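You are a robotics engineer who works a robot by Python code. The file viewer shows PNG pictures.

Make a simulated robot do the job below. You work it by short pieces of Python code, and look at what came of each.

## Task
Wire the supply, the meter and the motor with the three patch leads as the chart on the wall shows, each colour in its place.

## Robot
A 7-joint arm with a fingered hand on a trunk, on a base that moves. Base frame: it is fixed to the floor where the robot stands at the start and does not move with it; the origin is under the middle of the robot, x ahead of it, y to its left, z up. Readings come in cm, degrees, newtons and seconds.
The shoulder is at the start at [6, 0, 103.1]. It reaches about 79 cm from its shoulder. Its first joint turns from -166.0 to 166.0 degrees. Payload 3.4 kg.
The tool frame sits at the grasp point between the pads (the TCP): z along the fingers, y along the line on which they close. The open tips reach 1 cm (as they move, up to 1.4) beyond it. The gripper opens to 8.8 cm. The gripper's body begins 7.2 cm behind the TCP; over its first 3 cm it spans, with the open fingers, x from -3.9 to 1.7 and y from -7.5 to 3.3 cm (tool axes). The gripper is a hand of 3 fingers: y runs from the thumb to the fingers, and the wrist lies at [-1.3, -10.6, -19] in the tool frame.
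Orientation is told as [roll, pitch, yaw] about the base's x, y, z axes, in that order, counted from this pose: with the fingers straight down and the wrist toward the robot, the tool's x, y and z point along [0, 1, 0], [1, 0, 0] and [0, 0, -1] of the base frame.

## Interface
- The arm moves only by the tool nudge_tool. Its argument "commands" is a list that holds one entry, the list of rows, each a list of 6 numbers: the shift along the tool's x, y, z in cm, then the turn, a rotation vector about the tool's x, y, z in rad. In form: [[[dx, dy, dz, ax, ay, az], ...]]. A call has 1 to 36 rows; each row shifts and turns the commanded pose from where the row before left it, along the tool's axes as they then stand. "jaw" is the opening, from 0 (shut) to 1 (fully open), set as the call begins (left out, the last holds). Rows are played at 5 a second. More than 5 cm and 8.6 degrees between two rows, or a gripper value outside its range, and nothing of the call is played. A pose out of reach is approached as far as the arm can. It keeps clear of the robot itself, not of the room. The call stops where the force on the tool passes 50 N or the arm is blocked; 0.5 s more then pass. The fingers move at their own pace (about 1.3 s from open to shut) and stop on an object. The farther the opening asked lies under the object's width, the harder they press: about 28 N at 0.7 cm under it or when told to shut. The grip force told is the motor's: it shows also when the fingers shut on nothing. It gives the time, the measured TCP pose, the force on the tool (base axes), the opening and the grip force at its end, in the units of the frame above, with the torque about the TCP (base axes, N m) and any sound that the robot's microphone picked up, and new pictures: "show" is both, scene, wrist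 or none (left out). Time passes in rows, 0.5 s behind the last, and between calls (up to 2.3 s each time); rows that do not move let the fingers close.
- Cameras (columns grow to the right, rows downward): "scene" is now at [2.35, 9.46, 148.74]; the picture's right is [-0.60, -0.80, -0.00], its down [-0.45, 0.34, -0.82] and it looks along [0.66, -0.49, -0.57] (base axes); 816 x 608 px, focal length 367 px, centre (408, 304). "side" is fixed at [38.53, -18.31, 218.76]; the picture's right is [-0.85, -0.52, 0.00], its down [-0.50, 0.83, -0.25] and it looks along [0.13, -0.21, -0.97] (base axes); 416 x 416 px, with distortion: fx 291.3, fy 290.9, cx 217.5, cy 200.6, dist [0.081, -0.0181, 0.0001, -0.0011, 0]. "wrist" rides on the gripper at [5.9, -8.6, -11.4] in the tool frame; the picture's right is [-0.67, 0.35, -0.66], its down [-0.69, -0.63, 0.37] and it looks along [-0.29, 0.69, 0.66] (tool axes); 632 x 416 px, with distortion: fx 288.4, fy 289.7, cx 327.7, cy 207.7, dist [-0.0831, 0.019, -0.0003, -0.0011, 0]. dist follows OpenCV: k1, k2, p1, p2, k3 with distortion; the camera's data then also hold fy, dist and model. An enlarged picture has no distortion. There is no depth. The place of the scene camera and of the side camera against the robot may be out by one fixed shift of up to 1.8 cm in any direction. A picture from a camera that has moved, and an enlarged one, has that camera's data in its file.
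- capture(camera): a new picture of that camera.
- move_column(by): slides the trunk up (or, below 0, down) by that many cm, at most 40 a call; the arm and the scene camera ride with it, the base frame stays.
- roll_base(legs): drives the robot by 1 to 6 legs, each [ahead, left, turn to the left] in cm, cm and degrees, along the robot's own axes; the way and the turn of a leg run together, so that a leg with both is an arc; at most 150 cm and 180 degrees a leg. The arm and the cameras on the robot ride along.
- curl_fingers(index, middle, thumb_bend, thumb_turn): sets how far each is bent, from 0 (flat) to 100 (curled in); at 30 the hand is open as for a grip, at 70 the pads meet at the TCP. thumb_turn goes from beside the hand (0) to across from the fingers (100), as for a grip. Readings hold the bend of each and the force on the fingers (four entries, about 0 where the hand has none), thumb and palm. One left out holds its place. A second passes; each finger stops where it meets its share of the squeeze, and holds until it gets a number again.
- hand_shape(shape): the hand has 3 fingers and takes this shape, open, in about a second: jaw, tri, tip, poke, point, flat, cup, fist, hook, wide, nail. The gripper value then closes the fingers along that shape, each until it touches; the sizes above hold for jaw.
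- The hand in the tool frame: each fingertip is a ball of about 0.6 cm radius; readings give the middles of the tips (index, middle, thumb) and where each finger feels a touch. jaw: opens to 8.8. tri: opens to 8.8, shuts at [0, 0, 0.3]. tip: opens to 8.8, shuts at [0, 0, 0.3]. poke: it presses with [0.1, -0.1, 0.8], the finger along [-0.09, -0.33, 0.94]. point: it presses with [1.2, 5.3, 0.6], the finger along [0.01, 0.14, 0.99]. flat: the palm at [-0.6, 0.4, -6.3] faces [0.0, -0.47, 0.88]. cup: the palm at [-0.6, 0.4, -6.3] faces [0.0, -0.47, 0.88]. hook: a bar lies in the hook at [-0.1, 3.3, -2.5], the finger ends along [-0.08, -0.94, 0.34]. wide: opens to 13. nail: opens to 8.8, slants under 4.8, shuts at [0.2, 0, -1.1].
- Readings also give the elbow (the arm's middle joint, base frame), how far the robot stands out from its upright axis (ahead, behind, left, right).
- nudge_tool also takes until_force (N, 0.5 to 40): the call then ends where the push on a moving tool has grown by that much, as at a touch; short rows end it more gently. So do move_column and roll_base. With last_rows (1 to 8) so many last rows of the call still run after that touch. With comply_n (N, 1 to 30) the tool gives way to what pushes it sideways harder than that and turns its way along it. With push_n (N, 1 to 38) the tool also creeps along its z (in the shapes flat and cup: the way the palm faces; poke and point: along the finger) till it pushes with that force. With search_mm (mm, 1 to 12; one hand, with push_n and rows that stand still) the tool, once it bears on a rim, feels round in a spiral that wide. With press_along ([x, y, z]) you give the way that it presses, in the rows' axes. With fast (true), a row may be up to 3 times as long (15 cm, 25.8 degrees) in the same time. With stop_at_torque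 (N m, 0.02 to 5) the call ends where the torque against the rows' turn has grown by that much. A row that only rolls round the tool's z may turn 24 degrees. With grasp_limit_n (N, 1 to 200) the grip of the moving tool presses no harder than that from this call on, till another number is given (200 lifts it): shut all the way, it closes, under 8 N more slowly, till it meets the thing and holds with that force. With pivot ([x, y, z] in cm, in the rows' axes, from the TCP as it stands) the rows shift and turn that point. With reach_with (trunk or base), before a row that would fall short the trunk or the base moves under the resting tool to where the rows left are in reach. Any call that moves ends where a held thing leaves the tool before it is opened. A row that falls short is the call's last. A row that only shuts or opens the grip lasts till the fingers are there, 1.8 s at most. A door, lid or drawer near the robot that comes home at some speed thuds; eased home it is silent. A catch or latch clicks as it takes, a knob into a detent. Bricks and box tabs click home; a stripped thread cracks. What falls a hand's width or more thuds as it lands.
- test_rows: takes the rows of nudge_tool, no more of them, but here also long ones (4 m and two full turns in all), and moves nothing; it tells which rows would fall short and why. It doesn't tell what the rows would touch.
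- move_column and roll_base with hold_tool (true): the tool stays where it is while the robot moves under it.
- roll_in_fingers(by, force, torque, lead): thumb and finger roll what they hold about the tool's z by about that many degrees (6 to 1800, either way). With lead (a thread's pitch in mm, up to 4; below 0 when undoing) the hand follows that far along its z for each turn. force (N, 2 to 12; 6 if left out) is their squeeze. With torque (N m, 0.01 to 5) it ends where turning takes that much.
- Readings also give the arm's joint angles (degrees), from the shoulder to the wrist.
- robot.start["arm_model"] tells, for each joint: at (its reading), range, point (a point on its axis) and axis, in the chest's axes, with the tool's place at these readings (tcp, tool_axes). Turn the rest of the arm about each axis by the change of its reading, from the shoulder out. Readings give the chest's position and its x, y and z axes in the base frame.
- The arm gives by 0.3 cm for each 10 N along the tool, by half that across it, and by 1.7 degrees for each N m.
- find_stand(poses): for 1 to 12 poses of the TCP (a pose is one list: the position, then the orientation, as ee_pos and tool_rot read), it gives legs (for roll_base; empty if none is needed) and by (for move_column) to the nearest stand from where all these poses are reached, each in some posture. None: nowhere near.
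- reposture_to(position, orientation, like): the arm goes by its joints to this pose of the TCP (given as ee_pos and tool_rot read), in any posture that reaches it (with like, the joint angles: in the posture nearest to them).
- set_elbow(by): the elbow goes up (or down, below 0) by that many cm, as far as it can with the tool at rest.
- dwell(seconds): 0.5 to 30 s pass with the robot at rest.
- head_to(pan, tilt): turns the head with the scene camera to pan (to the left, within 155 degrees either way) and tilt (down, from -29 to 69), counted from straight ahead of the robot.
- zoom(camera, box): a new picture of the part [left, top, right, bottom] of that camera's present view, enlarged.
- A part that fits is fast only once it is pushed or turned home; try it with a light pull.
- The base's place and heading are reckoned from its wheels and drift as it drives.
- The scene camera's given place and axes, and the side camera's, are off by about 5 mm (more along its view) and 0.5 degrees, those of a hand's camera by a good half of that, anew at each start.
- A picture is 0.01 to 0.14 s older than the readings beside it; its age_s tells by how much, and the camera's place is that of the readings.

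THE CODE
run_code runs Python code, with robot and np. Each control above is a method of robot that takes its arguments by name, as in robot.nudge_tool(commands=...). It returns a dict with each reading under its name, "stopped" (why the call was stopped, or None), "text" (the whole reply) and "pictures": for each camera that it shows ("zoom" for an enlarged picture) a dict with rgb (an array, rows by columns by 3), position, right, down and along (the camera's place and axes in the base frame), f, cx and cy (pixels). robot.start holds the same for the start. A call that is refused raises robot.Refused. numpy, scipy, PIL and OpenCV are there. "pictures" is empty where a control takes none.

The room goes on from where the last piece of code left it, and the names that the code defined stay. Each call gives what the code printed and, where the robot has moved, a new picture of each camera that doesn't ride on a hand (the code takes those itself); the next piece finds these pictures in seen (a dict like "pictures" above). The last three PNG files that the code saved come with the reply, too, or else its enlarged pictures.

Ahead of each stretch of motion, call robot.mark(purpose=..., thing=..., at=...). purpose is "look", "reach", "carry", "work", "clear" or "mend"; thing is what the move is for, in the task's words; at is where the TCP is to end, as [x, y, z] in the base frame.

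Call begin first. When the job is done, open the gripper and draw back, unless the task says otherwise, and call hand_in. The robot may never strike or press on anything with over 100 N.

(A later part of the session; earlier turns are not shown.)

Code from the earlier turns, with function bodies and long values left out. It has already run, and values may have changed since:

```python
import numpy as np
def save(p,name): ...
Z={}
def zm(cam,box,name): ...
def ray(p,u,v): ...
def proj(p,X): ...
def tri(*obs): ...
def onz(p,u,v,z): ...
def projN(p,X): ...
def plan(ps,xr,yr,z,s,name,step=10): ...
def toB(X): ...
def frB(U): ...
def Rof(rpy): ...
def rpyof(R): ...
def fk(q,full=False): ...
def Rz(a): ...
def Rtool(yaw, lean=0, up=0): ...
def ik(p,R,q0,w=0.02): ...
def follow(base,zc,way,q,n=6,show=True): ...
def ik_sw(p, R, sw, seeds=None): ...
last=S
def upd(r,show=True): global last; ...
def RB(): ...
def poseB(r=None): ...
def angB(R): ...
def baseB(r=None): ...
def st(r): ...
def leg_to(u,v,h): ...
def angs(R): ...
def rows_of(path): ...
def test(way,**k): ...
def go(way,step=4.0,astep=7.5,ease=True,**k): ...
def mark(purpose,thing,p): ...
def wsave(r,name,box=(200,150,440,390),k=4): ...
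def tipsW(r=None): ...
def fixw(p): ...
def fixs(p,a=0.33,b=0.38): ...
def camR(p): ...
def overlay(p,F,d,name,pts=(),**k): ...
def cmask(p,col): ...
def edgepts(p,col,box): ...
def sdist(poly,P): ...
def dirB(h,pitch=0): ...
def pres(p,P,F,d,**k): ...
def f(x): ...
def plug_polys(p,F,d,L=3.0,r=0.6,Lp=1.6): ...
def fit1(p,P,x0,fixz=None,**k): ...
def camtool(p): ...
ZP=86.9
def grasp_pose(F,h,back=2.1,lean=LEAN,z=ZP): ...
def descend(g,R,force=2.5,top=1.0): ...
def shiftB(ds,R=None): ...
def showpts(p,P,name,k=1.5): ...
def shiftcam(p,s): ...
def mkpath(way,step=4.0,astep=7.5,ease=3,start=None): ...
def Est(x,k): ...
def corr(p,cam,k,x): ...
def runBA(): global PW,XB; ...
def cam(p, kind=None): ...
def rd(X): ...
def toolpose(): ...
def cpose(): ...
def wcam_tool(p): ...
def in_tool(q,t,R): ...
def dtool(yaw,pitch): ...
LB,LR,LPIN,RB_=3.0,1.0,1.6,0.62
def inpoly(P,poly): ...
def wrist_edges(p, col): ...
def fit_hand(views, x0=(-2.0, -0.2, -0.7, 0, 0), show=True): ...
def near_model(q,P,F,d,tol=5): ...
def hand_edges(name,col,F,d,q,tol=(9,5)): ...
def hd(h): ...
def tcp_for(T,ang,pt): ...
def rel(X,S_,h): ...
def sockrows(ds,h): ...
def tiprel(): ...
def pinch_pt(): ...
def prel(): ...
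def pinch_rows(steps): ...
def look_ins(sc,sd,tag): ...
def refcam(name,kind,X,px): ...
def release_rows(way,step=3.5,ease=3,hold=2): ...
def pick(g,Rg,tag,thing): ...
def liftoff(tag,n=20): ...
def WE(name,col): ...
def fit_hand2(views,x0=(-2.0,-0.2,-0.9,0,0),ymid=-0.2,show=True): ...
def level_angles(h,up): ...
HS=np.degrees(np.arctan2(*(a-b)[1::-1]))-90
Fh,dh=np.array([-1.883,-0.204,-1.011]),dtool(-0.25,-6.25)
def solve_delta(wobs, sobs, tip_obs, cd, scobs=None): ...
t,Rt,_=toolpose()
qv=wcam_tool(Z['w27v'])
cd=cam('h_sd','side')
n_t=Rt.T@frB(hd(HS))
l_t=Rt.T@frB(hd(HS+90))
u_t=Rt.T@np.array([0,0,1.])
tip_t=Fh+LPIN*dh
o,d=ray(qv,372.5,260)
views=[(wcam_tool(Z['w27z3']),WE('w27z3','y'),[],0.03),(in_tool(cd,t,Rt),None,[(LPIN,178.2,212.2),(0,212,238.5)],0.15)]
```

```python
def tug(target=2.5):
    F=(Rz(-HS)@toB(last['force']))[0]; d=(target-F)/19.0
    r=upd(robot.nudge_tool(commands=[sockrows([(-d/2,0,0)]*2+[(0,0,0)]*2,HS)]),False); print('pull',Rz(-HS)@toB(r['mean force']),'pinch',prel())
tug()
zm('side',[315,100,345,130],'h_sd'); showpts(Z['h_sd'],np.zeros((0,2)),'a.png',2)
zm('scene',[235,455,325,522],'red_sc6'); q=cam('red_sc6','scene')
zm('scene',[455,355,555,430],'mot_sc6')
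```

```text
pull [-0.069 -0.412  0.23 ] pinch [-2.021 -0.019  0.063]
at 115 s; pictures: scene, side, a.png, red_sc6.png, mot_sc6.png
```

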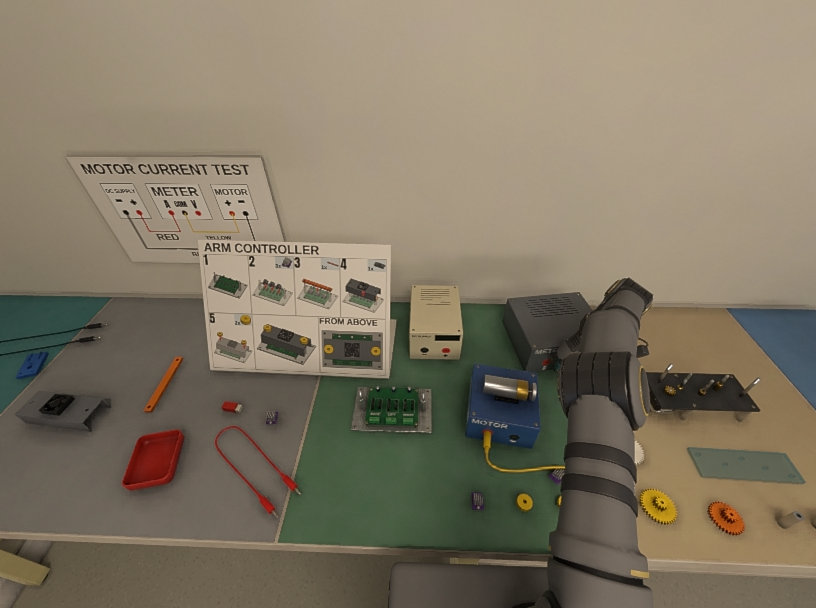

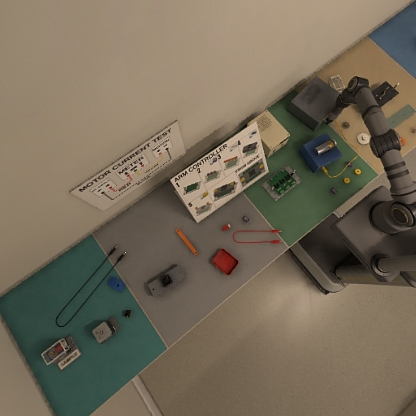

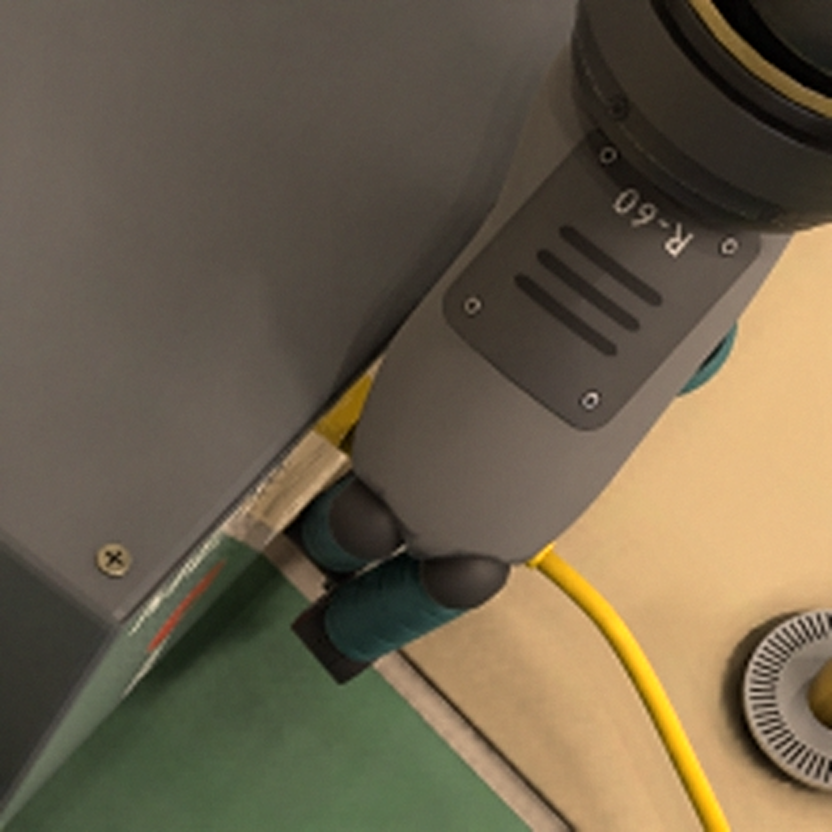

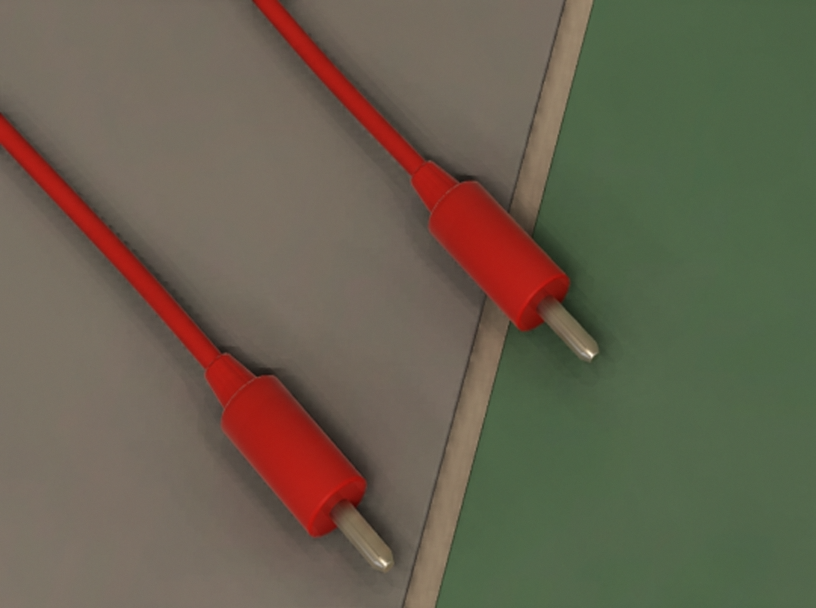

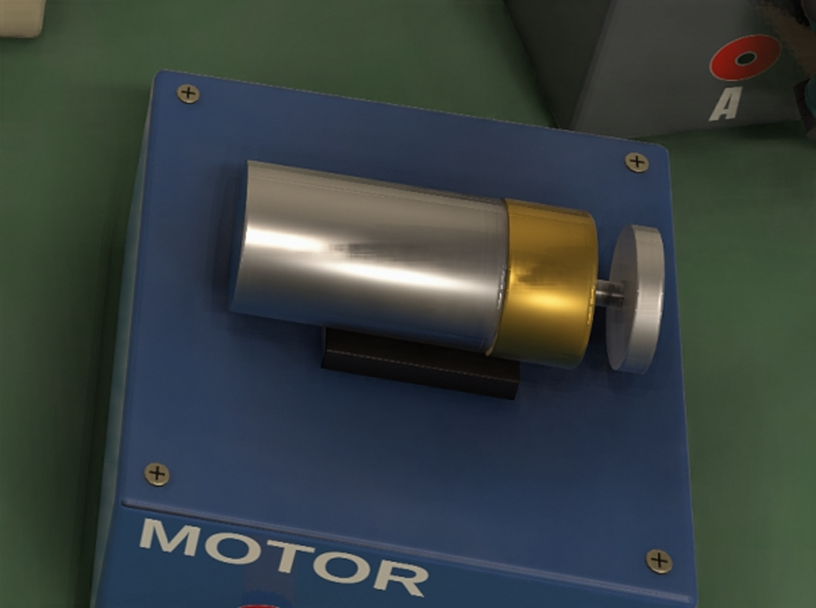

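```python
r=upd(robot.nudge_tool(commands=[sockrows([(-0.17,0,0)]+[(0,0,0)]*2,HS)]),False); print('pull',Rz(-HS)@toB(r['mean force']),'pinch',prel())
zm('side',[315,100,345,130],'h_sd'); showpts(Z['h_sd'],np.zeros((0,2)),'a.png',2)
P=edgepts(Z['red_sc6'],'r',(412,172,575,335)); P=P[~inpoly(P,[(530,300),(560,285),(570,305),(540,330)])]
x,e=fit1(q,P,[42,-39,ZP,-128],fixz=ZP,r=RB_,L=LB); print(x,e); PL=x.copy()
overlay(q,frB([x[0],x[1],ZP]),dirB(x[3]),'b.png',r=RB_,L=LB)
c6=cam('mot_sc6','scene')
X,e=tri((c6,240,237),(cam('mot_sd3','side'),126,159)); print('cyl left end centre',toB(X),e)
for n,px in [('BL',(157,70)),('BR',(668,146)),('FR',(696,600))]: print(n,toB(onz(c6,*px,94.0)))
g,Rg=grasp_pose(PL[:2],PL[3],back=2.2,lean=8); print(g)
p,R=cpose(); a=angs(R)
WR=[(p+[-1.5,0.8,8],(a[0],6,-14)),((58,-84,106),(75,6,-6)),((50,-62,106),(25,7,0)),(g+[1,-4,11],(PL[3]+104,8,0)),(g+[0,0,3.2],(PL[3]+90,8,0))]
q_=follow((12.2,-76),111,[(p,a)]+WR,np.array(last['joint angles'])); test(WR,step=4)
```

```text
pull [ 6.08  -2.034  0.96 ] pinch [-2.046  0.018 -0.033]
[  41.919  -38.974   86.9   -127.865] 1.020510025344576
cyl left end centre [ 58.963 -73.604  95.639] [0.05, 0.05]
BL [ 65.255 -72.402  94.   ]
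BR [ 63.134 -85.038  94.   ]
FR [ 50.663 -82.836  94.   ]
[ 43.088 -37.469  85.881]
[ 68.446 -94.982  88.461] [ 98.894   6.489 -18.205] err 0.00 q [  12.   69.  -32.   48.   49.   80. -143.] elb [ 43. -83. 118.] wr [ 68. -99. 110.]
[ 66.946 -94.182  96.461] [ 98.894   6.    -14.   ] err 0.00 q [  12.   60.  -33.   50.   48.   90. -141.] elb [ 41. -83. 122.] wr [  67. -100.  117.]
[ 58. -84. 106.] [75.  6. -6.] err 0.00 q [ -10.   19.  -39.   98.   45.   76. -121.] elb [ 30. -76. 135.] wr [ 55. -92. 126.]
[ 50. -62. 106.] [25.  7.  0.] err 0.00 q [ -1. -20.  22. 137.   5.  24.  -7.] elb [ 12. -75. 137.] wr [ 40. -66. 125.]
[ 44.088 -41.469  96.881] [-23.865   8.      0.   ] err 0.00 q [ 63. -58. 109.  95.  18.  61.  70.] elb [ 11. -54. 124.] wr [ 35. -36. 116.]
[ 43.088 -37.469  89.081] [-37.865   8.      0.   ] err 0.00 q [ 74. -73. 117.  76.  25.  72.  87.] elb [ 14. -51. 117.] wr [ 36. -30. 108.]
24 rows
every row is in reach
fingertips at the last pose, as now bent (base frame): [[27.9, -50.4, 90.2], [27.1, -50.0, 94.1], [26.8, -49.0, 90.2]]
at 116 s; pictures: scene, side, h_sd.png, a.png, b.png
```

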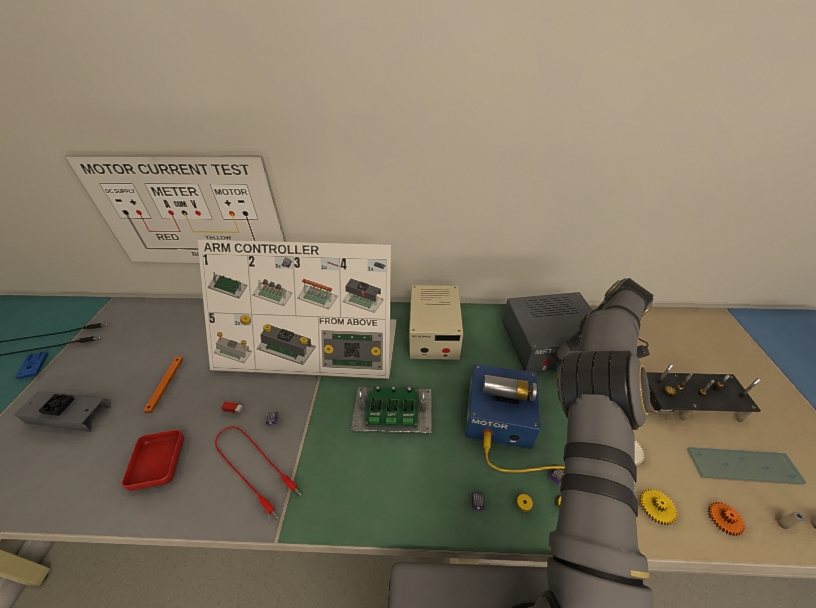

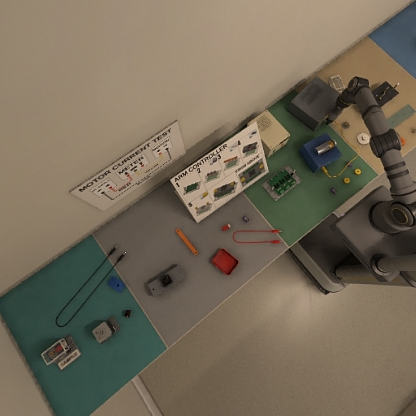

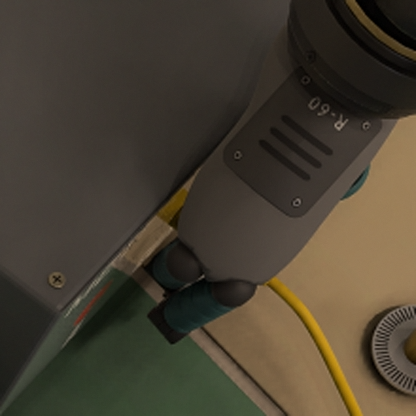

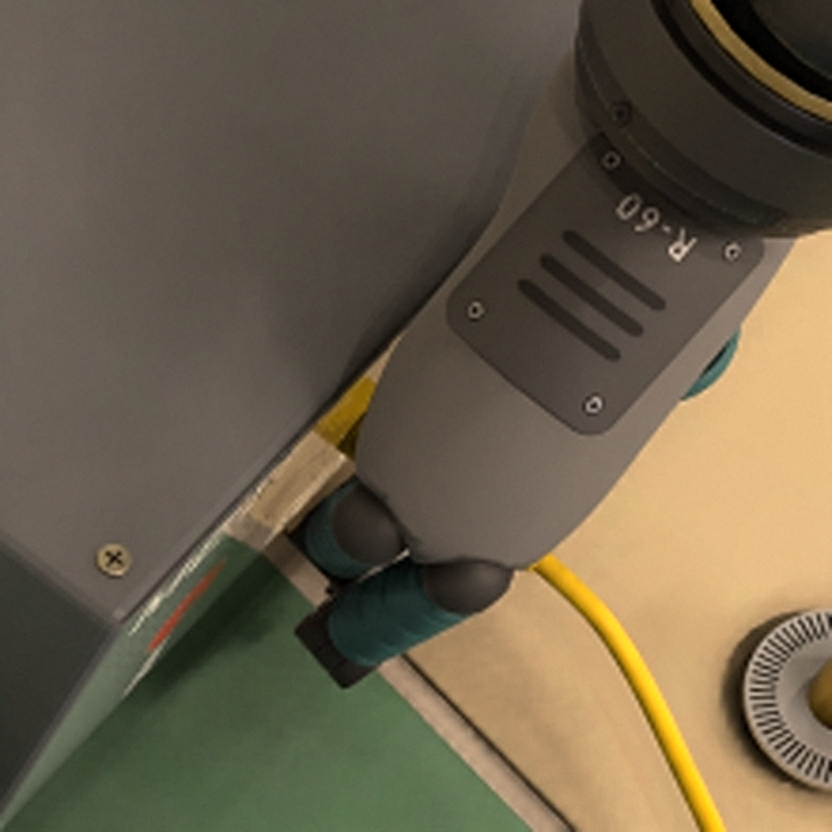

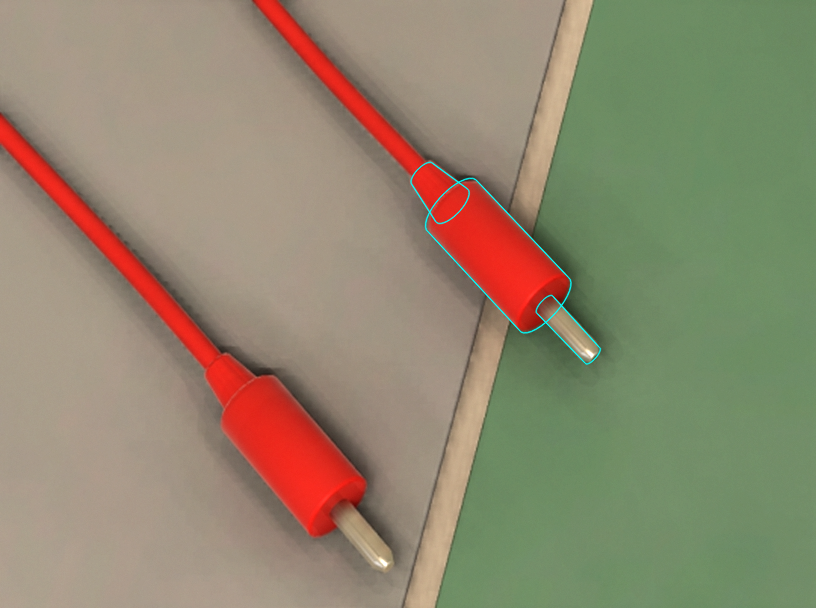

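```python
WR=[(p+[-1.5,0.8,8],(a[0],6,-14)),((63,-82,103),(88,6,-6)),((61,-60,101),(65,7,0)),((53,-42,98),(15,7,0)),(g+[1.2,-0.2,7],(PL[3]+100,8,0)),(g+[0,0,3.2],(PL[3]+90,8,0))]
q_=follow((12.2,-76),111,[(p,a)]+WR,np.array(last['joint angles']),n=8); test(WR,step=4)
WL=[(g,(PL[3]+90,8,0)),(g+[0.5,1,12],(-36,8,0)),((47,-33,115),(-20,8,10)),((47,-36,131),(5,8,25)),((48,-48.5,134),(40,8,30)),((48.5,-49,126.5),(46,8,25)),((45,-54,119),(55,8,15)),((46,-61,111),(70,8,0)),((54,-66.5,104),(85,7,-10)),((64,-67,98),(90,6,-20)),((67.8,-67,89),(90,6,-20))]
q2=follow((12.2,-76),111,WL,q_,n=8)
```

```text
[ 68.446 -94.982  88.461] [ 98.894   6.489 -18.205] err 0.00 q [  12.   69.  -32.   48.   49.   80. -143.] elb [ 43. -83. 118.] wr [ 68. -99. 110.]
[ 66.946 -94.182  96.461] [ 98.894   6.    -14.   ] err 0.00 q [  12.   60.  -33.   50.   48.   90. -141.] elb [ 41. -83. 122.] wr [  67. -100.  117.]
[ 63. -82. 103.] [88.  6. -6.] err 0.00 q [  -6.   34.  -34.   83.   49.   82. -128.] elb [ 35. -76. 131.] wr [ 62. -91. 123.]
[ 61. -60. 101.] [65.  7.  0.] err 0.00 q [-35.  18. -28. 109.  58.  41. -98.] elb [ 28. -71. 135.] wr [ 56. -69. 120.]
[ 53. -42.  98.] [15.  7.  0.] err 0.00 q [-107.   49.  -72.  104.   37.   31.   11.] elb [ 15. -55. 127.] wr [ 43. -44. 117.]
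[ 44.288 -37.669  92.881] [-27.865   8.      0.   ] err 0.00 q [-112.   76.  -78.   82.   37.   71.   68.] elb [ 12. -51. 116.] wr [ 36. -31. 112.]
[ 43.088 -37.469  89.081] [-37.865   8.      0.   ] err 0.00 q [-109.   82.  -75.   76.   39.   77.   80.] elb [ 13. -50. 114.] wr [ 36. -30. 108.]
28 rows
every row is in reach
fingertips at the last pose, as now bent (base frame): [[27.9, -50.4, 90.3], [27.1, -50.0, 94.2], [26.8, -49.0, 90.3]]
[ 43.088 -37.469  85.881] [-37.865   8.      0.   ] err 0.00 q [-109.   85.  -73.   75.   41.   75.   82.] elb [ 13. -50. 112.] wr [ 36. -30. 105.]
[ 43.588 -36.469  97.881] [-36.   8.   0.] err 0.00 q [-108.   74.  -81.   72.   34.   84.   75.] elb [ 14. -51. 118.] wr [ 36. -29. 117.]
[ 47. -33. 115.] [-20.   8.  10.] err 0.00 q [-97.  65. -88.  43.  24.  94.  60.] elb [ 19. -52. 122.] wr [ 35. -27. 132.]
[ 47. -36. 131.] [ 5.  8. 25.] err 0.00 q [-118.   50. -102.   61.   14.   70.   36.] elb [ 12. -57. 128.] wr [ 29. -36. 144.]
[ 48.  -48.5 134. ] [40.  8. 30.] err 0.00 q [-164.   37. -145.  104.   40.   41.  -27.] elb [  6. -70. 133.] wr [ 33. -59. 145.]
[ 48.5 -49.  126.5] [46.  8. 25.] err 0.00 q [-164.   37. -144.  116.   54.   39.  -46.] elb [  6. -70. 134.] wr [ 35. -61. 139.]
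[ 45. -54. 119.] [55.  8. 15.] err 0.00 q [-157.   44. -147.  130.   65.   55.  -69.] elb [  4. -68. 132.] wr [ 35. -66. 135.]
[ 46. -61. 111.] [70.  8.  0.] err 0.00 q [-150.   30. -147.  131.   55.   62.  -92.] elb [ 10. -69. 135.] wr [ 41. -70. 130.]
[ 54.  -66.5 104. ] [ 85.   7. -10.] err 0.00 q [-147.   -5. -141.  115.   28.   53.  -98.] elb [ 24. -77. 137.] wr [ 52. -74. 125.]
[ 64. -67.  98.] [ 90.   6. -20.] err 0.00 q [-163.  -35. -147.   88.   -3.   54.  -82.] elb [ 35. -79. 131.] wr [ 63. -70. 119.]
[ 67.8 -67.   89. ] [ 90.   6. -20.] err 0.00 q [-164.  -54. -145.   77.  -15.   49.  -79.] elb [ 41. -80. 124.] wr [ 67. -70. 110.]
at 116 s; pictures: scene, side
```

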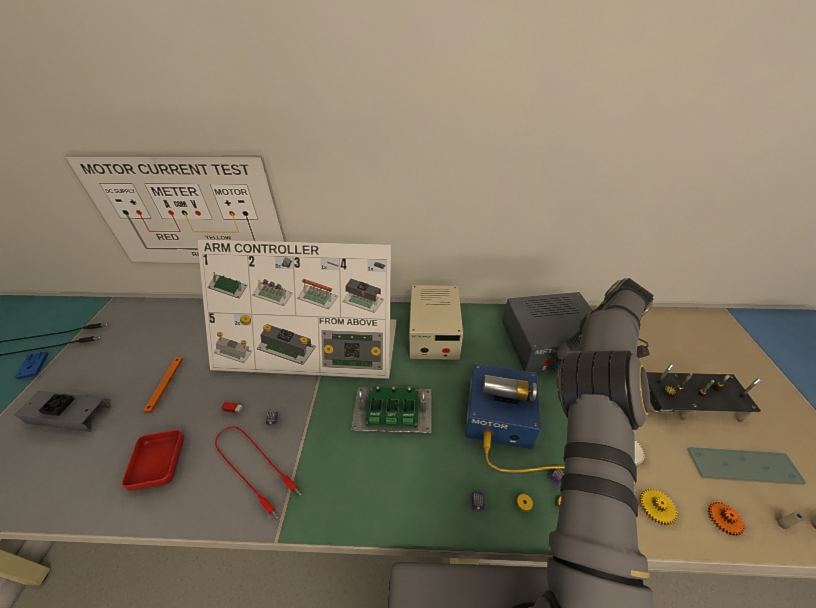

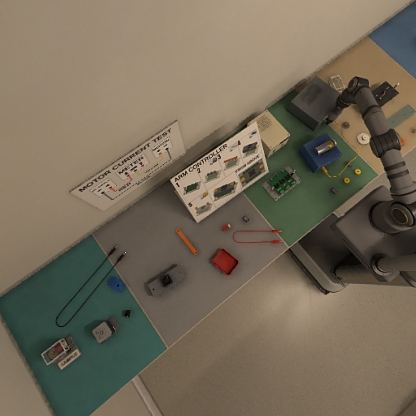

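```python
BASE=np.array([12.25,-76,111.05])
def jpath(q0,q1,n=10):
    for s in np.linspace(0,1,n+1):
        a_,B,P=fk(q0+(q1-q0)*s,True); print('  ',(a_+BASE).round(1),angs(B).round(0),'elb',(P[3]+BASE).round(0))
qs=follow((12.25,-76),111.05,[(p,a),(p+[-1.8,1.5,10],(a[0]-2,6,-14))],np.array(last['joint angles']),show=False)
pre=g+[0,0,6]
for sw in (10,30):
    qe=ik_sw(pre-BASE,Rg,sw,seeds=[[-60,50,20,73,-50,85,125]])[0]; print('swivel',sw,qe.round(0)); jpath(qs,qe)
    q2=follow((12.25,-76),111.05,WL,qe,n=8)
```

```text
swivel 10 [-61.  49.  13.  76. -43.  81. 123.]
   [ 66.6 -93.5  98.5] [ 97.   6. -14.] elb [ 41. -82. 123.]
   [ 65.3 -87.1  97.1] [ 87.  -9. -18.] elb [ 41. -79. 123.]
   [ 63.6 -80.7  96.3] [ 78. -20. -28.] elb [ 41. -76. 124.]
   [ 61.6 -74.6  95.8] [ 68. -25. -41.] elb [ 41. -73. 124.]
   [ 59.4 -68.7  95.3] [ 51. -18. -54.] elb [ 40. -70. 124.]
   [ 57.1 -63.   94.6] [ 20.   6. -60.] elb [ 39. -67. 124.]
   [ 54.6 -57.7  93.7] [-10.  29. -53.] elb [ 38. -64. 124.]
   [ 52.1 -52.6  92.7] [-24.  37. -39.] elb [ 36. -62. 125.]
   [ 49.5 -47.7  91.9] [-30.  33. -23.] elb [ 34. -60. 125.]
   [ 46.6 -42.6  91.6] [-34.  23.  -9.] elb [ 31. -58. 125.]
   [ 43.1 -37.5  91.9] [-38.   8.   0.] elb [ 28. -57. 126.]
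[ 43.088 -37.469  85.881] [-37.865   8.      0.   ] err 0.00 q [-62.  57.  12.  75. -44.  76. 127.] elb [ 29. -55. 122.] wr [ 36. -30. 105.]
[ 43.588 -36.469  97.881] [-36.   8.   0.] err 0.00 q [-61.  45.  14.  72. -42.  87. 117.] elb [ 28. -58. 127.] wr [ 36. -29. 117.]
[ 47. -33. 115.] [-20.   8.  10.] err 0.00 q [-67.  45.  12.  43. -55. 101.  87.] elb [ 26. -57. 127.] wr [ 35. -27. 132.]
[ 47. -36. 131.] [ 5.  8. 25.] err 0.00 q [-66.  19.  13.  61. -65.  86.  68.] elb [ 22. -65. 135.] wr [ 29. -36. 144.]
[ 48.  -48.5 134. ] [40.  8. 30.] err 0.00 q [-67. -26. -11. 105. -38.  40.  28.] elb [ 16. -84. 136.] wr [ 33. -59. 145.]
[ 48.5 -49.  126.5] [46.  8. 25.] err 0.00 q [-71. -28. -19. 116. -35.  31.  21.] elb [ 16. -85. 136.] wr [ 35. -61. 139.]
[ 45. -54. 119.] [55.  8. 15.] err 0.00 q [-78. -41. -29. 130. -31.  36.   6.] elb [ 17. -91. 133.] wr [ 35. -66. 135.]
[ 46. -61. 111.] [70.  8.  0.] err 0.00 q [-89. -49. -51. 131. -30.  48. -22.] elb [ 21. -94. 130.] wr [ 41. -70. 130.]
[ 54.  -66.5 104. ] [ 85.   7. -10.] err 0.00 q [-111.  -52.  -82.  115.  -37.   57.  -48.] elb [ 29. -94. 128.] wr [ 52. -74. 125.]
[ 64. -67.  98.] [ 90.   6. -20.] err 0.00 q [-140.  -59. -104.   88.  -47.   65.  -56.] elb [ 38. -88. 124.] wr [ 63. -70. 119.]
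[ 67.8 -67.   89. ] [ 90.   6. -20.] err 0.00 q [-148.  -71. -113.   77.  -53.   59.  -60.] elb [ 41. -86. 118.] wr [ 67. -70. 110.]
swivel 30 [-46.  55.  38.  76. -60.  90. 130.]
   [ 66.6 -93.5  98.5] [ 97.   6. -14.] elb [ 41. -82. 123.]
   [ 64.6 -87.1  96.4] [ 88. -11. -17.] elb [ 41. -79. 123.]
   [ 62.2 -80.9  95.2] [ 80. -25. -27.] elb [ 42. -77. 123.]
   [ 59.8 -75.   94.6] [ 73. -32. -42.] elb [ 42. -74. 123.]
   [ 57.4 -69.5  94. ] [ 59. -28. -58.] elb [ 41. -71. 123.]
   [ 55.  -64.1  93.3] [ 22.   4. -67.] elb [ 41. -69. 123.]
   [ 52.7 -59.1  92.4] [-16.  37. -59.] elb [ 40. -66. 123.]
   [ 50.5 -54.1  91.5] [-29.  45. -42.] elb [ 38. -64. 123.]
   [ 48.4 -49.   90.8] [-32.  39. -24.] elb [ 37. -62. 123.]
   [ 46.1 -43.5  90.9] [-34.  26.  -9.] elb [ 35. -60. 124.]
   [ 43.1 -37.5  91.9] [-38.   8.   0.] elb [ 33. -58. 124.]
[ 43.088 -37.469  85.881] [-37.865   8.      0.   ] err 0.00 q [-47.  62.  35.  75. -63.  85. 134.] elb [ 33. -57. 121.] wr [ 36. -30. 105.]
[ 43.588 -36.469  97.881] [-36.   8.   0.] err 0.00 q [-46.  50.  39.  72. -59.  95. 123.] elb [ 32. -59. 126.] wr [ 36. -29. 117.]
[ 47. -33. 115.] [-20.   8.  10.] err 0.00 q [-57.  48.  36.  43. -73. 107.  90.] elb [ 28. -57. 126.] wr [ 35. -27. 132.]
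[ 47. -36. 131.] [ 5.  8. 25.] err 0.00 q [-48.  22.  40.  61. -76.  91.  69.] elb [ 25. -66. 134.] wr [ 29. -36. 144.]
[ 48.  -48.5 134. ] [40.  8. 30.] err 0.00 q [-47. -25.   1. 105. -24.  36.  18.] elb [ 13. -82. 136.] wr [ 33. -59. 145.]
[ 48.5 -49.  126.5] [46.  8. 25.] err 0.00 q [-54. -26.  -8. 116. -18.  28.   9.] elb [ 14. -83. 136.] wr [ 35. -61. 139.]
[ 45. -54. 119.] [55.  8. 15.] err 0.00 q [-64. -37. -21. 130. -14.  33.  -8.] elb [ 14. -88. 134.] wr [ 35. -66. 135.]
[ 46. -61. 111.] [70.  8.  0.] err 0.00 q [-77. -39. -46. 131. -14.  44. -36.] elb [ 17. -91. 133.] wr [ 41. -70. 130.]
[ 54.  -66.5 104. ] [ 85.   7. -10.] err 0.00 q [-109.  -38.  -87.  115.  -19.   51.  -61.] elb [ 27. -90. 132.] wr [ 52. -74. 125.]
[ 64. -67.  98.] [ 90.   6. -20.] err 0.00 q [-143.  -50. -115.   88.  -34.   59.  -63.] elb [ 37. -86. 127.] wr [ 63. -70. 119.]
[ 67.8 -67.   89. ] [ 90.   6. -20.] err 0.00 q [-152.  -64. -123.   77.  -41.   54.  -66.] elb [ 41. -85. 121.] wr [ 67. -70. 110.]
at 116 s; pictures: none, as the robot has not moved
```

```python
WL=[(g,(PL[3]+90,8,0)),(g+[0.8,1,9],(-33,8,0)),((49,-34,108),(5,8,0)),((50,-38,123),(50,8,8)),((49,-45,132),(90,8,12)),((49.5,-47,126.5),(98,8,8)),((46,-52,119),(102,8,3)),((46.5,-60,111),(102,8,-5)),((54,-66,104),(96,7,-14)),((64,-67,98),(90,6,-20)),((67.8,-67,89),(90,6,-20))]
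q2=follow((12.25,-76),111.05,WL,q_,n=8)
print(); W3=[((67.8,-67,89),(90,6,-20)),((66.5,-66,98),(92,6,-15)),((55,-57,100),(125,8,-5)),((45,-50,92),(160,8,0)),((45,-50,85.8),(160,8,0)),((46,-52,95),(152,8,0)),((53,-60,104),(125,8,0)),((59,-74,107),(105,8,-5)),((64,-88,101),(99,7,-12)),((65,-90,89),(99,6,-15))]
q3=follow((12.25,-76),111.05,W3,q2,n=8)
```

```text
[ 43.088 -37.469  85.881] [-37.865   8.      0.   ] err 0.00 q [-109.   85.  -73.   75.   41.   75.   82.] elb [ 13. -50. 112.] wr [ 36. -30. 105.]
[ 43.888 -36.469  94.881] [-33.   8.   0.] err 0.00 q [-109.   76.  -79.   75.   36.   79.   74.] elb [ 13. -51. 117.] wr [ 36. -30. 114.]
[ 49. -34. 108.] [5. 8. 0.] err 0.00 q [-108.   58.  -82.   75.   30.   63.   34.] elb [ 15. -54. 125.] wr [ 38. -34. 127.]
[ 50. -38. 123.] [50.  8.  8.] err 0.00 q [-122.   19.  -86.   86.   23.   47.  -16.] elb [ 17. -67. 136.] wr [ 41. -47. 140.]
[ 49. -45. 132.] [90.  8. 12.] err 0.00 q [-143.   -8. -105.   72.   28.   70.  -57.] elb [ 24. -76. 137.] wr [ 48. -59. 148.]
[ 49.5 -47.  126.5] [98.  8.  8.] err 0.00 q [-140.  -10. -104.   80.   29.   71.  -70.] elb [ 25. -77. 137.] wr [ 50. -60. 144.]
[ 46. -52. 119.] [102.   8.   3.] err 0.00 q [-135.   16. -123.  104.   54.   81.  -99.] elb [ 16. -70. 137.] wr [ 47. -64. 137.]
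[ 46.5 -60.  111. ] [102.   8.  -5.] err 0.00 q [-133.   18. -128.  118.   49.   76. -114.] elb [ 16. -70. 136.] wr [ 47. -69. 131.]
[ 54. -66. 104.] [ 96.   7. -14.] err 0.00 q [-135.  -11. -124.  111.   16.   56.  -97.] elb [ 25. -79. 136.] wr [ 54. -72. 125.]
[ 64. -67.  98.] [ 90.   6. -20.] err 0.00 q [-158.  -37. -140.   88.   -8.   54.  -79.] elb [ 36. -81. 130.] wr [ 63. -70. 119.]
[ 67.8 -67.   89. ] [ 90.   6. -20.] err 0.00 q [-164.  -54. -145.   77.  -14.   49.  -79.] elb [ 41. -80. 124.] wr [ 67. -70. 110.]

[ 67.8 -67.   89. ] [ 90.   6. -20.] err 0.00 q [-164.  -54. -145.   77.  -14.   49.  -79.] elb [ 41. -80. 124.] wr [ 67. -70. 110.]
[ 66.5 -66.   98. ] [ 92.   6. -15.] err 0.00 q [-158.  -44. -138.   79.   -8.   57.  -82.] elb [ 38. -81. 128.] wr [ 66. -71. 119.]
[ 55. -57. 100.] [125.   8.  -5.] err 0.00 q [-149.  -39. -119.   98.   -1.   61. -105.] elb [ 35. -83. 130.] wr [ 59. -65. 120.]
[ 45. -50.  92.] [160.   8.   0.] err 0.00 q [-164.  -55. -119.  101.  -12.   63. -118.] elb [ 41. -79. 125.] wr [ 54. -55. 111.]
[ 45.  -50.   85.8] [160.   8.   0.] err 0.00 q [-164.  -67. -119.  100.  -25.   59. -114.] elb [ 43. -80. 120.] wr [ 54. -55. 105.]
[ 46. -52.  95.] [152.   8.   0.] err 0.00 q [-153.  -56. -109.  105.  -17.   64. -108.] elb [ 40. -83. 125.] wr [ 55. -58. 114.]
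[ 53. -60. 104.] [125.   8.   0.] err 0.00 q [-132.  -45. -101.  101.   -7.   67.  -99.] elb [ 33. -88. 129.] wr [ 58. -69. 123.]
[ 59. -74. 107.] [105.   8.  -5.] err 0.00 q [-118.  -42. -104.   91.   -8.   73.  -98.] elb [ 30. -90. 130.] wr [ 60. -83. 127.]
[ 64. -88. 101.] [ 99.   7. -12.] err 0.00 q [-123.  -54. -119.   72.  -20.   78. -106.] elb [ 33. -93. 125.] wr [ 64. -94. 122.]
[ 65. -90.  89.] [ 99.   6. -15.] err 0.00 q [-128.  -66. -127.   71.  -27.   67. -109.] elb [ 36. -94. 120.] wr [ 65. -95. 110.]
at 116 s; pictures: none, as the robot has not moved
```

```python
for mid in ([((67,-84,105),(70,6,-3)),((69,-66,107),(22,7,0)),((60,-48,104),(-22,8,0))],
            [((66,-85,104),(75,6,-4)),((66,-68,105),(30,7,-8)),((58,-50,102),(-15,8,-5))],
            [((65,-84,105),(85,6,-6)),((64,-55,106),(65,7,0)),((58,-36,103),(15,8,0))]):
    WR=[(p+[-1.5,0.8,8],(a[0]-3,6,-14))]+mid+[(g+[2,-1,7.5],(PL[3]+94,8,0)),(g+[0,0,3.2],(PL[3]+90,8,0))]
    q_=follow((12.25,-76),111.05,[(p,a)]+WR,np.array(last['joint angles']),n=8); print('--')
    q2=follow((12.25,-76),111.05,WL,q_,n=8,show=False); print('=> supply',q2.round(0))
qe=ik_sw(g-BASE,Rg,0,seeds=[[-60,50,20,73,-50,85,125]])[0]
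q2=follow((12.25,-76),111.05,WL+W3,qe,n=8)
```

```text
[ 68.446 -94.982  88.461] [ 98.894   6.489 -18.205] err 0.00 q [  12.   69.  -32.   48.   49.   80. -143.] elb [ 43. -83. 118.] wr [ 68. -99. 110.]
[ 66.946 -94.182  96.461] [ 95.894   6.    -14.   ] err 0.00 q [  11.   59.  -33.   52.   49.   89. -139.] elb [ 41. -82. 122.] wr [  67. -100.  117.]
[ 67. -84. 105.] [70.  6. -3.] err 0.00 q [  -2.   37.  -35.   75.   56.   79. -113.] elb [ 36. -77. 130.] wr [ 63. -93. 125.]
[ 69. -66. 107.] [22.  7.  0.] err 0.00 q [-51.  25. -51.  95.  39.  35. -41.] elb [ 29. -68. 134.] wr [ 59. -69. 126.]
[ 60. -48. 104.] [-22.   8.   0.] err 0.00 q [-92.  61. -81.  81.  30.  62.  42.] elb [ 21. -53. 123.] wr [ 51. -43. 123.]
[ 45.088 -38.469  93.381] [-33.865   8.      0.   ] err 0.00 q [-109.   75.  -76.   80.   34.   74.   73.] elb [ 13. -51. 117.] wr [ 37. -31. 112.]
[ 43.088 -37.469  89.081] [-37.865   8.      0.   ] err 0.00 q [-109.   80.  -73.   76.   37.   76.   81.] elb [ 13. -51. 115.] wr [ 36. -30. 108.]
--
=> supply [-153.  -63. -125.   77.  -38.   53.  -67.]
[ 68.446 -94.982  88.461] [ 98.894   6.489 -18.205] err 0.00 q [  12.   69.  -32.   48.   49.   80. -143.] elb [ 43. -83. 118.] wr [ 68. -99. 110.]
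[ 66.946 -94.182  96.461] [ 95.894   6.    -14.   ] err 0.00 q [  11.   59.  -33.   52.   49.   89. -139.] elb [ 41. -82. 122.] wr [  67. -100.  117.]
[ 66. -85. 104.] [75.  6. -4.] err 0.00 q [  -1.   38.  -34.   75.   55.   81. -119.] elb [ 37. -78. 130.] wr [ 63. -94. 124.]
[ 66. -68. 105.] [30.  7. -8.] err 0.00 q [-47.  23. -48.  97.  37.  42. -50.] elb [ 29. -69. 134.] wr [ 59. -71. 125.]
[ 58. -50. 102.] [-15.   8.  -5.] err 0.00 q [-95.  52. -76.  93.  27.  53.  33.] elb [ 20. -55. 126.] wr [ 50. -46. 122.]
[ 45.088 -38.469  93.381] [-33.865   8.      0.   ] err 0.00 q [-109.   73.  -74.   80.   31.   73.   75.] elb [ 13. -51. 118.] wr [ 37. -31. 112.]
[ 43.088 -37.469  89.081] [-37.865   8.      0.   ] err 0.00 q [-108.   78.  -70.   76.   34.   75.   83.] elb [ 13. -51. 115.] wr [ 36. -30. 108.]
--
=> supply [-154.  -63. -126.   77.  -37.   53.  -67.]
[ 68.446 -94.982  88.461] [ 98.894   6.489 -18.205] err 0.00 q [  12.   69.  -32.   48.   49.   80. -143.] elb [ 43. -83. 118.] wr [ 68. -99. 110.]
[ 66.946 -94.182  96.461] [ 95.894   6.    -14.   ] err 0.00 q [  11.   59.  -33.   52.   49.   89. -139.] elb [ 41. -82. 122.] wr [  67. -100.  117.]
[ 65. -84. 105.] [85.  6. -6.] err 0.00 q [  -2.   38.  -34.   73.   51.   86. -124.] elb [ 37. -77. 130.] wr [ 64. -92. 125.]
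[ 64. -55. 106.] [65.  7.  0.] err 0.00 q [-40.  22. -29.  94.  50.  46. -81.] elb [ 29. -69. 134.] wr [ 59. -64. 125.]
[ 58. -36. 103.] [15.  8.  0.] err 0.00 q [-90.  53. -64.  75.  27.  46.  20.] elb [ 21. -54. 125.] wr [ 47. -37. 122.]
[ 45.088 -38.469  93.381] [-33.865   8.      0.   ] err 0.00 q [-108.   72.  -73.   80.   30.   73.   76.] elb [ 14. -51. 118.] wr [ 37. -31. 112.]
[ 43.088 -37.469  89.081] [-37.865   8.      0.   ] err 0.00 q [-108.   77.  -70.   76.   33.   74.   83.] elb [ 13. -51. 116.] wr [ 36. -30. 108.]
--
=> supply [-154.  -62. -127.   77.  -37.   53.  -67.]
[ 43.088 -37.469  85.881] [-37.865   8.      0.   ] err 0.00 q [-70.  56.  -0.  75. -35.  72. 122.] elb [ 27. -54. 123.] wr [ 36. -30. 105.]
[ 43.888 -36.469  94.881] [-33.   8.   0.] err 0.00 q [-69.  46.   1.  75. -36.  79. 113.] elb [ 26. -56. 127.] wr [ 36. -30. 114.]
[ 49. -34. 108.] [5. 8. 0.] err 0.00 q [-61.  30.   5.  75. -42.  67.  72.] elb [ 26. -62. 132.] wr [ 38. -34. 127.]
[ 50. -38. 123.] [50.  8.  8.] err 0.00 q [-44.   4.   9.  86. -13.  46.   6.] elb [ 22. -72. 137.] wr [ 41. -47. 140.]
[ 49. -45. 132.] [90.  8. 12.] err 0.00 q [-31.   3.  -2.  72.  39.  74. -63.] elb [ 22. -74. 137.] wr [ 48. -59. 148.]
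[ 49.5 -47.  126.5] [98.  8.  8.] err 0.00 q [-29.   3.  -3.  80.  41.  76. -77.] elb [ 23. -74. 137.] wr [ 50. -60. 144.]
[ 46. -52. 119.] [102.   8.   3.] err 0.00 q [-28.  -8.  -4. 104.  39.  71. -90.] elb [ 18. -76. 137.] wr [ 47. -64. 137.]
[ 46.5 -60.  111. ] [102.   8.  -5.] err 0.00 q [ -24.  -10.   -9.  118.   33.   67. -102.] elb [ 17. -77. 137.] wr [ 47. -69. 131.]
[ 54. -66. 104.] [ 96.   7. -14.] err 0.00 q [ -20.    7.  -13.  111.   29.   59. -107.] elb [ 25. -75. 137.] wr [ 54. -72. 125.]
[ 64. -67.  98.] [ 90.   6. -20.] err 0.00 q [ -18.   32.  -15.   88.   29.   58. -102.] elb [ 34. -72. 131.] wr [ 63. -70. 119.]
[ 67.8 -67.   89. ] [ 90.   6. -20.] err 0.00 q [ -14.   49.  -12.   77.   33.   52. -106.] elb [ 40. -71. 126.] wr [ 67. -70. 110.]
[ 67.8 -67.   89. ] [ 90.   6. -20.] err 0.00 q [ -14.   49.  -12.   77.   33.   52. -106.] elb [ 40. -71. 126.] wr [ 67. -70. 110.]
[ 66.5 -66.   98. ] [ 92.   6. -15.] err 0.00 q [ -14.   38.  -12.   79.   33.   62. -105.] elb [ 37. -72. 130.] wr [ 66. -71. 119.]
[ 55. -57. 100.] [125.   8.  -5.] err 0.00 q [ -16.   24.   -1.   98.   36.   68. -130.] elb [ 32. -72. 133.] wr [ 59. -65. 120.]
[ 45. -50.  92.] [160.   8.   0.] err 0.00 q [ -23.   35.    8.  101.   30.   68. -149.] elb [ 34. -69. 131.] wr [ 54. -55. 111.]
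[ 45.  -50.   85.8] [160.   8.   0.] err 0.00 q [ -23.   44.    8.  100.   31.   61. -153.] elb [ 37. -67. 127.] wr [ 54. -55. 105.]
[ 46. -52.  95.] [152.   8.   0.] err 0.00 q [ -20.   28.    7.  105.   33.   69. -146.] elb [ 33. -70. 132.] wr [ 55. -58. 114.]
[ 53. -60. 104.] [125.   8.   0.] err 0.00 q [ -10.   18.   -1.  101.   38.   76. -133.] elb [ 29. -74. 135.] wr [ 58. -69. 123.]
[ 59. -74. 107.] [105.   8.  -5.] err 0.00 q [   0.   20.  -11.   91.   36.   81. -129.] elb [ 30. -77. 134.] wr [ 60. -83. 127.]
[ 64. -88. 101.] [ 99.   7. -12.] err 0.00 q [  12.   39.  -16.   72.   34.   82. -136.] elb [ 37. -81. 129.] wr [ 64. -94. 122.]
[ 65. -90.  89.] [ 99.   6. -15.] err 0.00 q [  13.   53.  -15.   71.   36.   70. -141.] elb [ 40. -82. 124.] wr [ 65. -95. 110.]
at 116 s; pictures: none, as the robot has not moved
```

```python
def release(thing,jaw=0.27):
    p,R=cpose(); back=-Rz(HS)@np.array([1.,0,0]); upv=-R[:,2]
    mark('clear',thing,p+3*upv)
    F=(Rz(-HS)@toB(last['force']))[0]
    r=upd(robot.nudge_tool(commands=[sockrows([(max(0,F)/30,0,0),(0,0,0)],HS)+shiftB([0.9*upv,1.8*upv+0.2*back],R)],jaw=jaw,grasp_limit_n=5))
release('yellow lead, second plug')
mark('reach','red lead, first plug',g)
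p,R=cpose()
WR=[(p+[-1.2,2.0,7],(96,6,-12)),((64,-82,104),(85,6,-5)),((62,-58,104),(60,7,0)),((53,-41,101),(5,8,0))]
r=go(WR,step=4,ease=(2,3))
qe=ik_sw(g+[0,0,6]-BASE,Rg,5,seeds=[[-60,50,20,73,-50,85,125]])[0]; print(qe); jpath(np.array(last['joint angles']),qe,6)
zm('side',[300,95,380,175],'a_sd'); showpts(Z['a_sd'],np.zeros((0,2)),'a.png',2)
zm('scene',[520,325,620,400],'met_sc7')
```

```text
t 117.3 stop None | B [ 67.84  -94.269  91.13 ] xaxis [-0.976 -0.19  -0.111] zaxis [ 0.164 -0.29  -0.943] | F(B) [0.34  0.233 0.2  ] gap 2.42 gf 0.0
   q [9.4, 63.3, -32.3, 53.3, 47.7, 80.7, -142.8] elb [ 42.097 -81.891 120.14 ] chest [ 12.297 -76.218 110.98 ] 0.0028849689324204064
t 122.6 stop None | B [ 52.937 -41.011 101.06 ] xaxis [-0.085  0.987 -0.137] zaxis [ 0.01  -0.137 -0.991] | F(B) [ 0.889 -0.098  0.   ] gap 2.38 gf 0.1
   q [-105.1, 48.5, -70.3, 94.6, 20.4, 42.0, 33.0] elb [ 15.615 -55.671 127.35 ] chest [ 12.25 -75.83 111.13] 0.0028849689324204064
   rows 20 target [ 53. -41. 101.] ang [ 4.901  7.9   -0.1  ]
[-65.169  48.658   6.558  76.298 -38.223  79.153 121.155]
   [ 53.2 -40.9 101.2] [ 5.  8. -0.] elb [ 16. -56. 127.]
   [ 50.6 -41.3  96.2] [-3. 11. -6.] elb [ 18. -55. 127.]
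   [ 48.  -41.5  92.7] [-11.  15.  -9.] elb [ 20. -55. 126.]
   [ 45.8 -41.3  90.6] [-18.  18.  -9.] elb [ 22. -55. 126.]
   [ 44.2 -40.6  89.8] [-25.  18.  -6.] elb [ 24. -55. 126.]
   [ 43.2 -39.3  90.2] [-31.  15.  -3.] elb [ 26. -55. 126.]
   [ 43.1 -37.5  91.9] [-38.   8.   0.] elb [ 27. -56. 126.]
at 123 s; pictures: scene, side, a_sd.png, a.png, met_sc7.png
```

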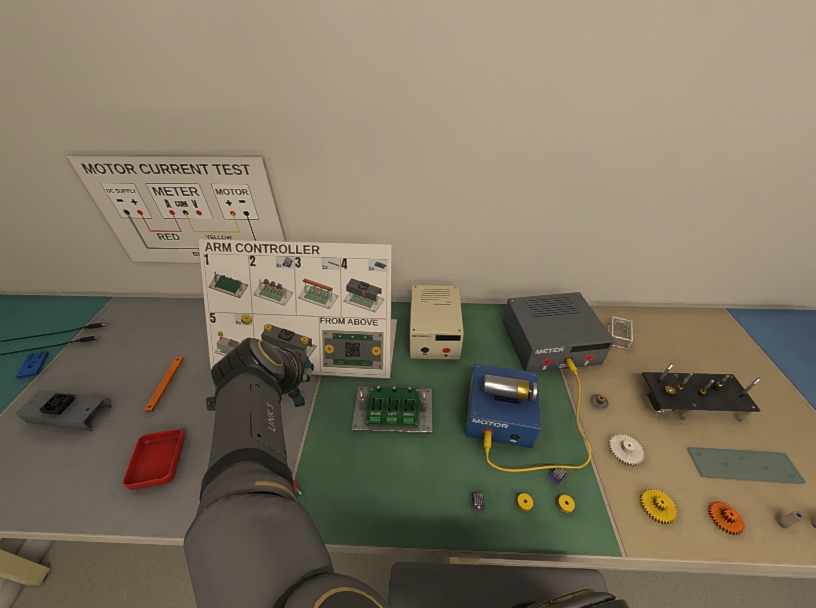

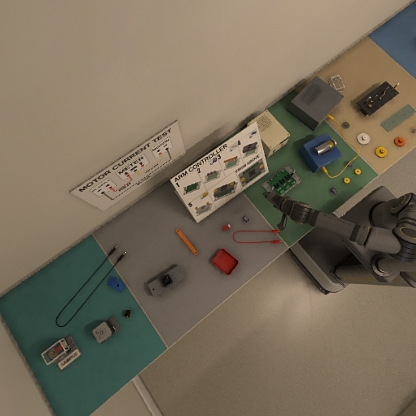

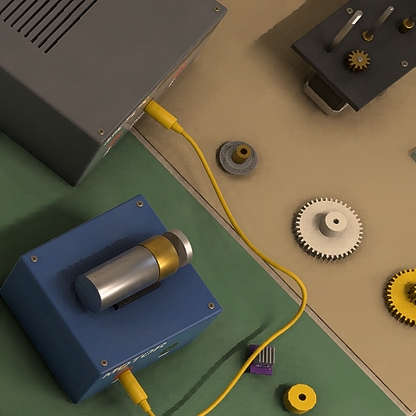

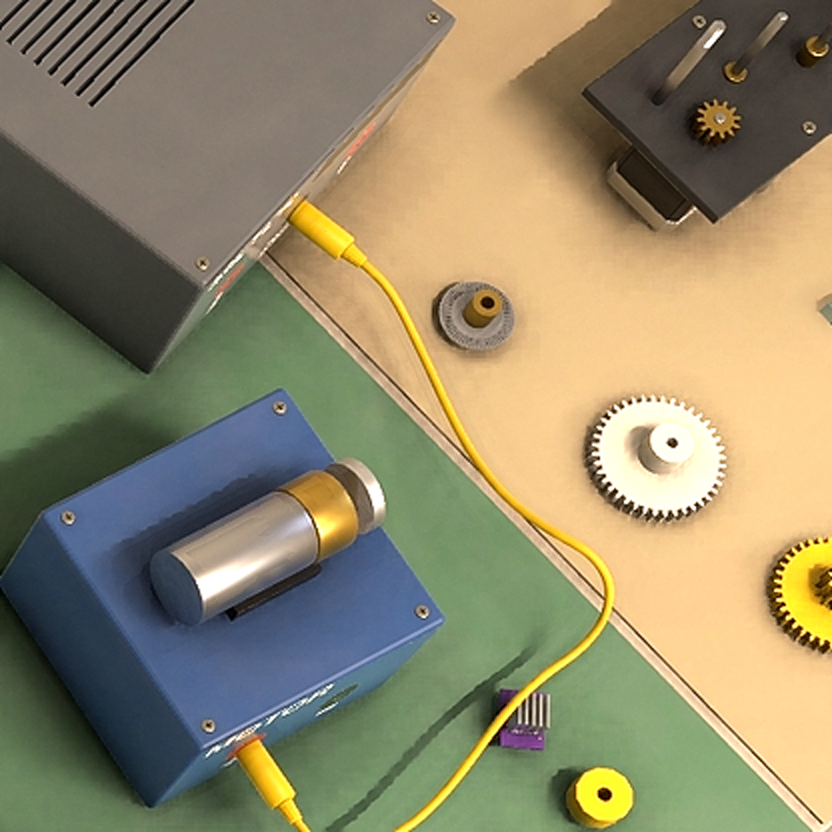

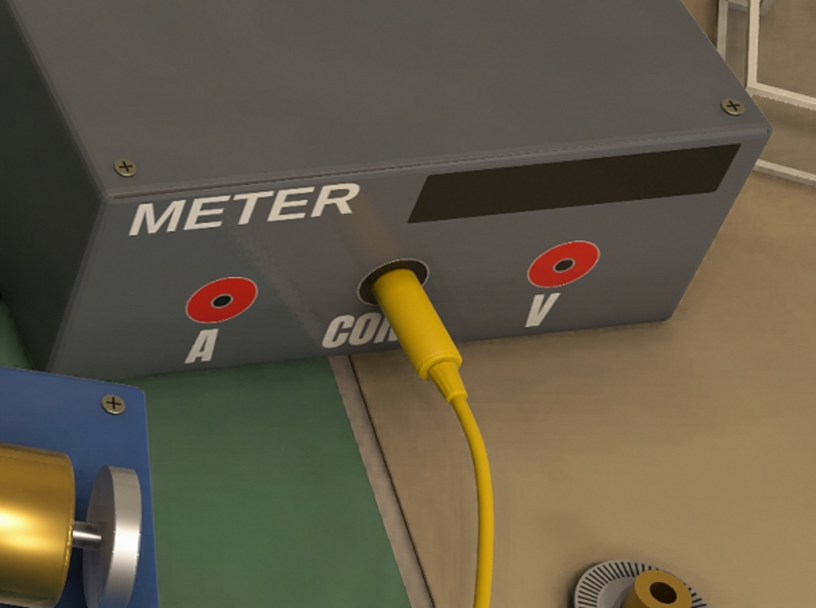

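```python
pre=g+[0,0,8]; qe=ik_sw(pre-BASE,Rg,8,seeds=[[-60,50,20,73,-50,85,125]])[0]; jpath(np.array(last['joint angles']),qe,6)
r=upd(robot.reposture_to(position=[float(x) for x in frB(pre)],orientation=[float(x) for x in rpyof(RB()@Rg)],like=[float(x) for x in qe]))
print(cpose()[0],pre,angs(cpose()[1]))
zm('wrist',[215,185,395,335],'w30zz'); overlay(cam('w30zz','wrist'),frB([PL[0],PL[1],ZP]),dirB(PL[3]),'a.png',r=RB_,L=LB)
```

```text
[ 53.2 -40.9 101.2] [ 5.  8. -0.] elb [ 16. -56. 127.]
   [ 50.3 -41.4  96. ] [-3. 12. -7.] elb [ 18. -55. 127.]
   [ 47.6 -41.7  92.6] [-11.  16. -10.] elb [ 20. -55. 127.]
   [ 45.3 -41.5  90.8] [-19.  19. -10.] elb [ 22. -55. 126.]
   [ 43.7 -40.7  90.4] [-25.  19.  -7.] elb [ 24. -55. 126.]
   [ 43.  -39.3  91.5] [-31.  15.  -3.] elb [ 26. -56. 126.]
   [ 43.1 -37.5  93.9] [-38.   8.  -0.] elb [ 28. -57. 126.]
t 125.1 stop None | B [ 43.127 -37.464  93.87 ] xaxis [ 0.607  0.782 -0.141] zaxis [-0.084 -0.113 -0.99 ] | F(B) [0.459 0.49  0.3  ] gap 2.38 gf 0.1
   q [-64.5, 46.5, 7.4, 75.9, -38.4, 81.3, 119.8] elb [ 26.824 -56.631 126.37 ] chest [ 12.259 -75.827 111.11 ] 0.0028849689324204064
[ 43.149 -37.481  93.818] [ 43.088 -37.469  93.881] [-37.758   7.985   0.173]
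at 125 s; pictures: scene, side, w30zz.png, a.png
```

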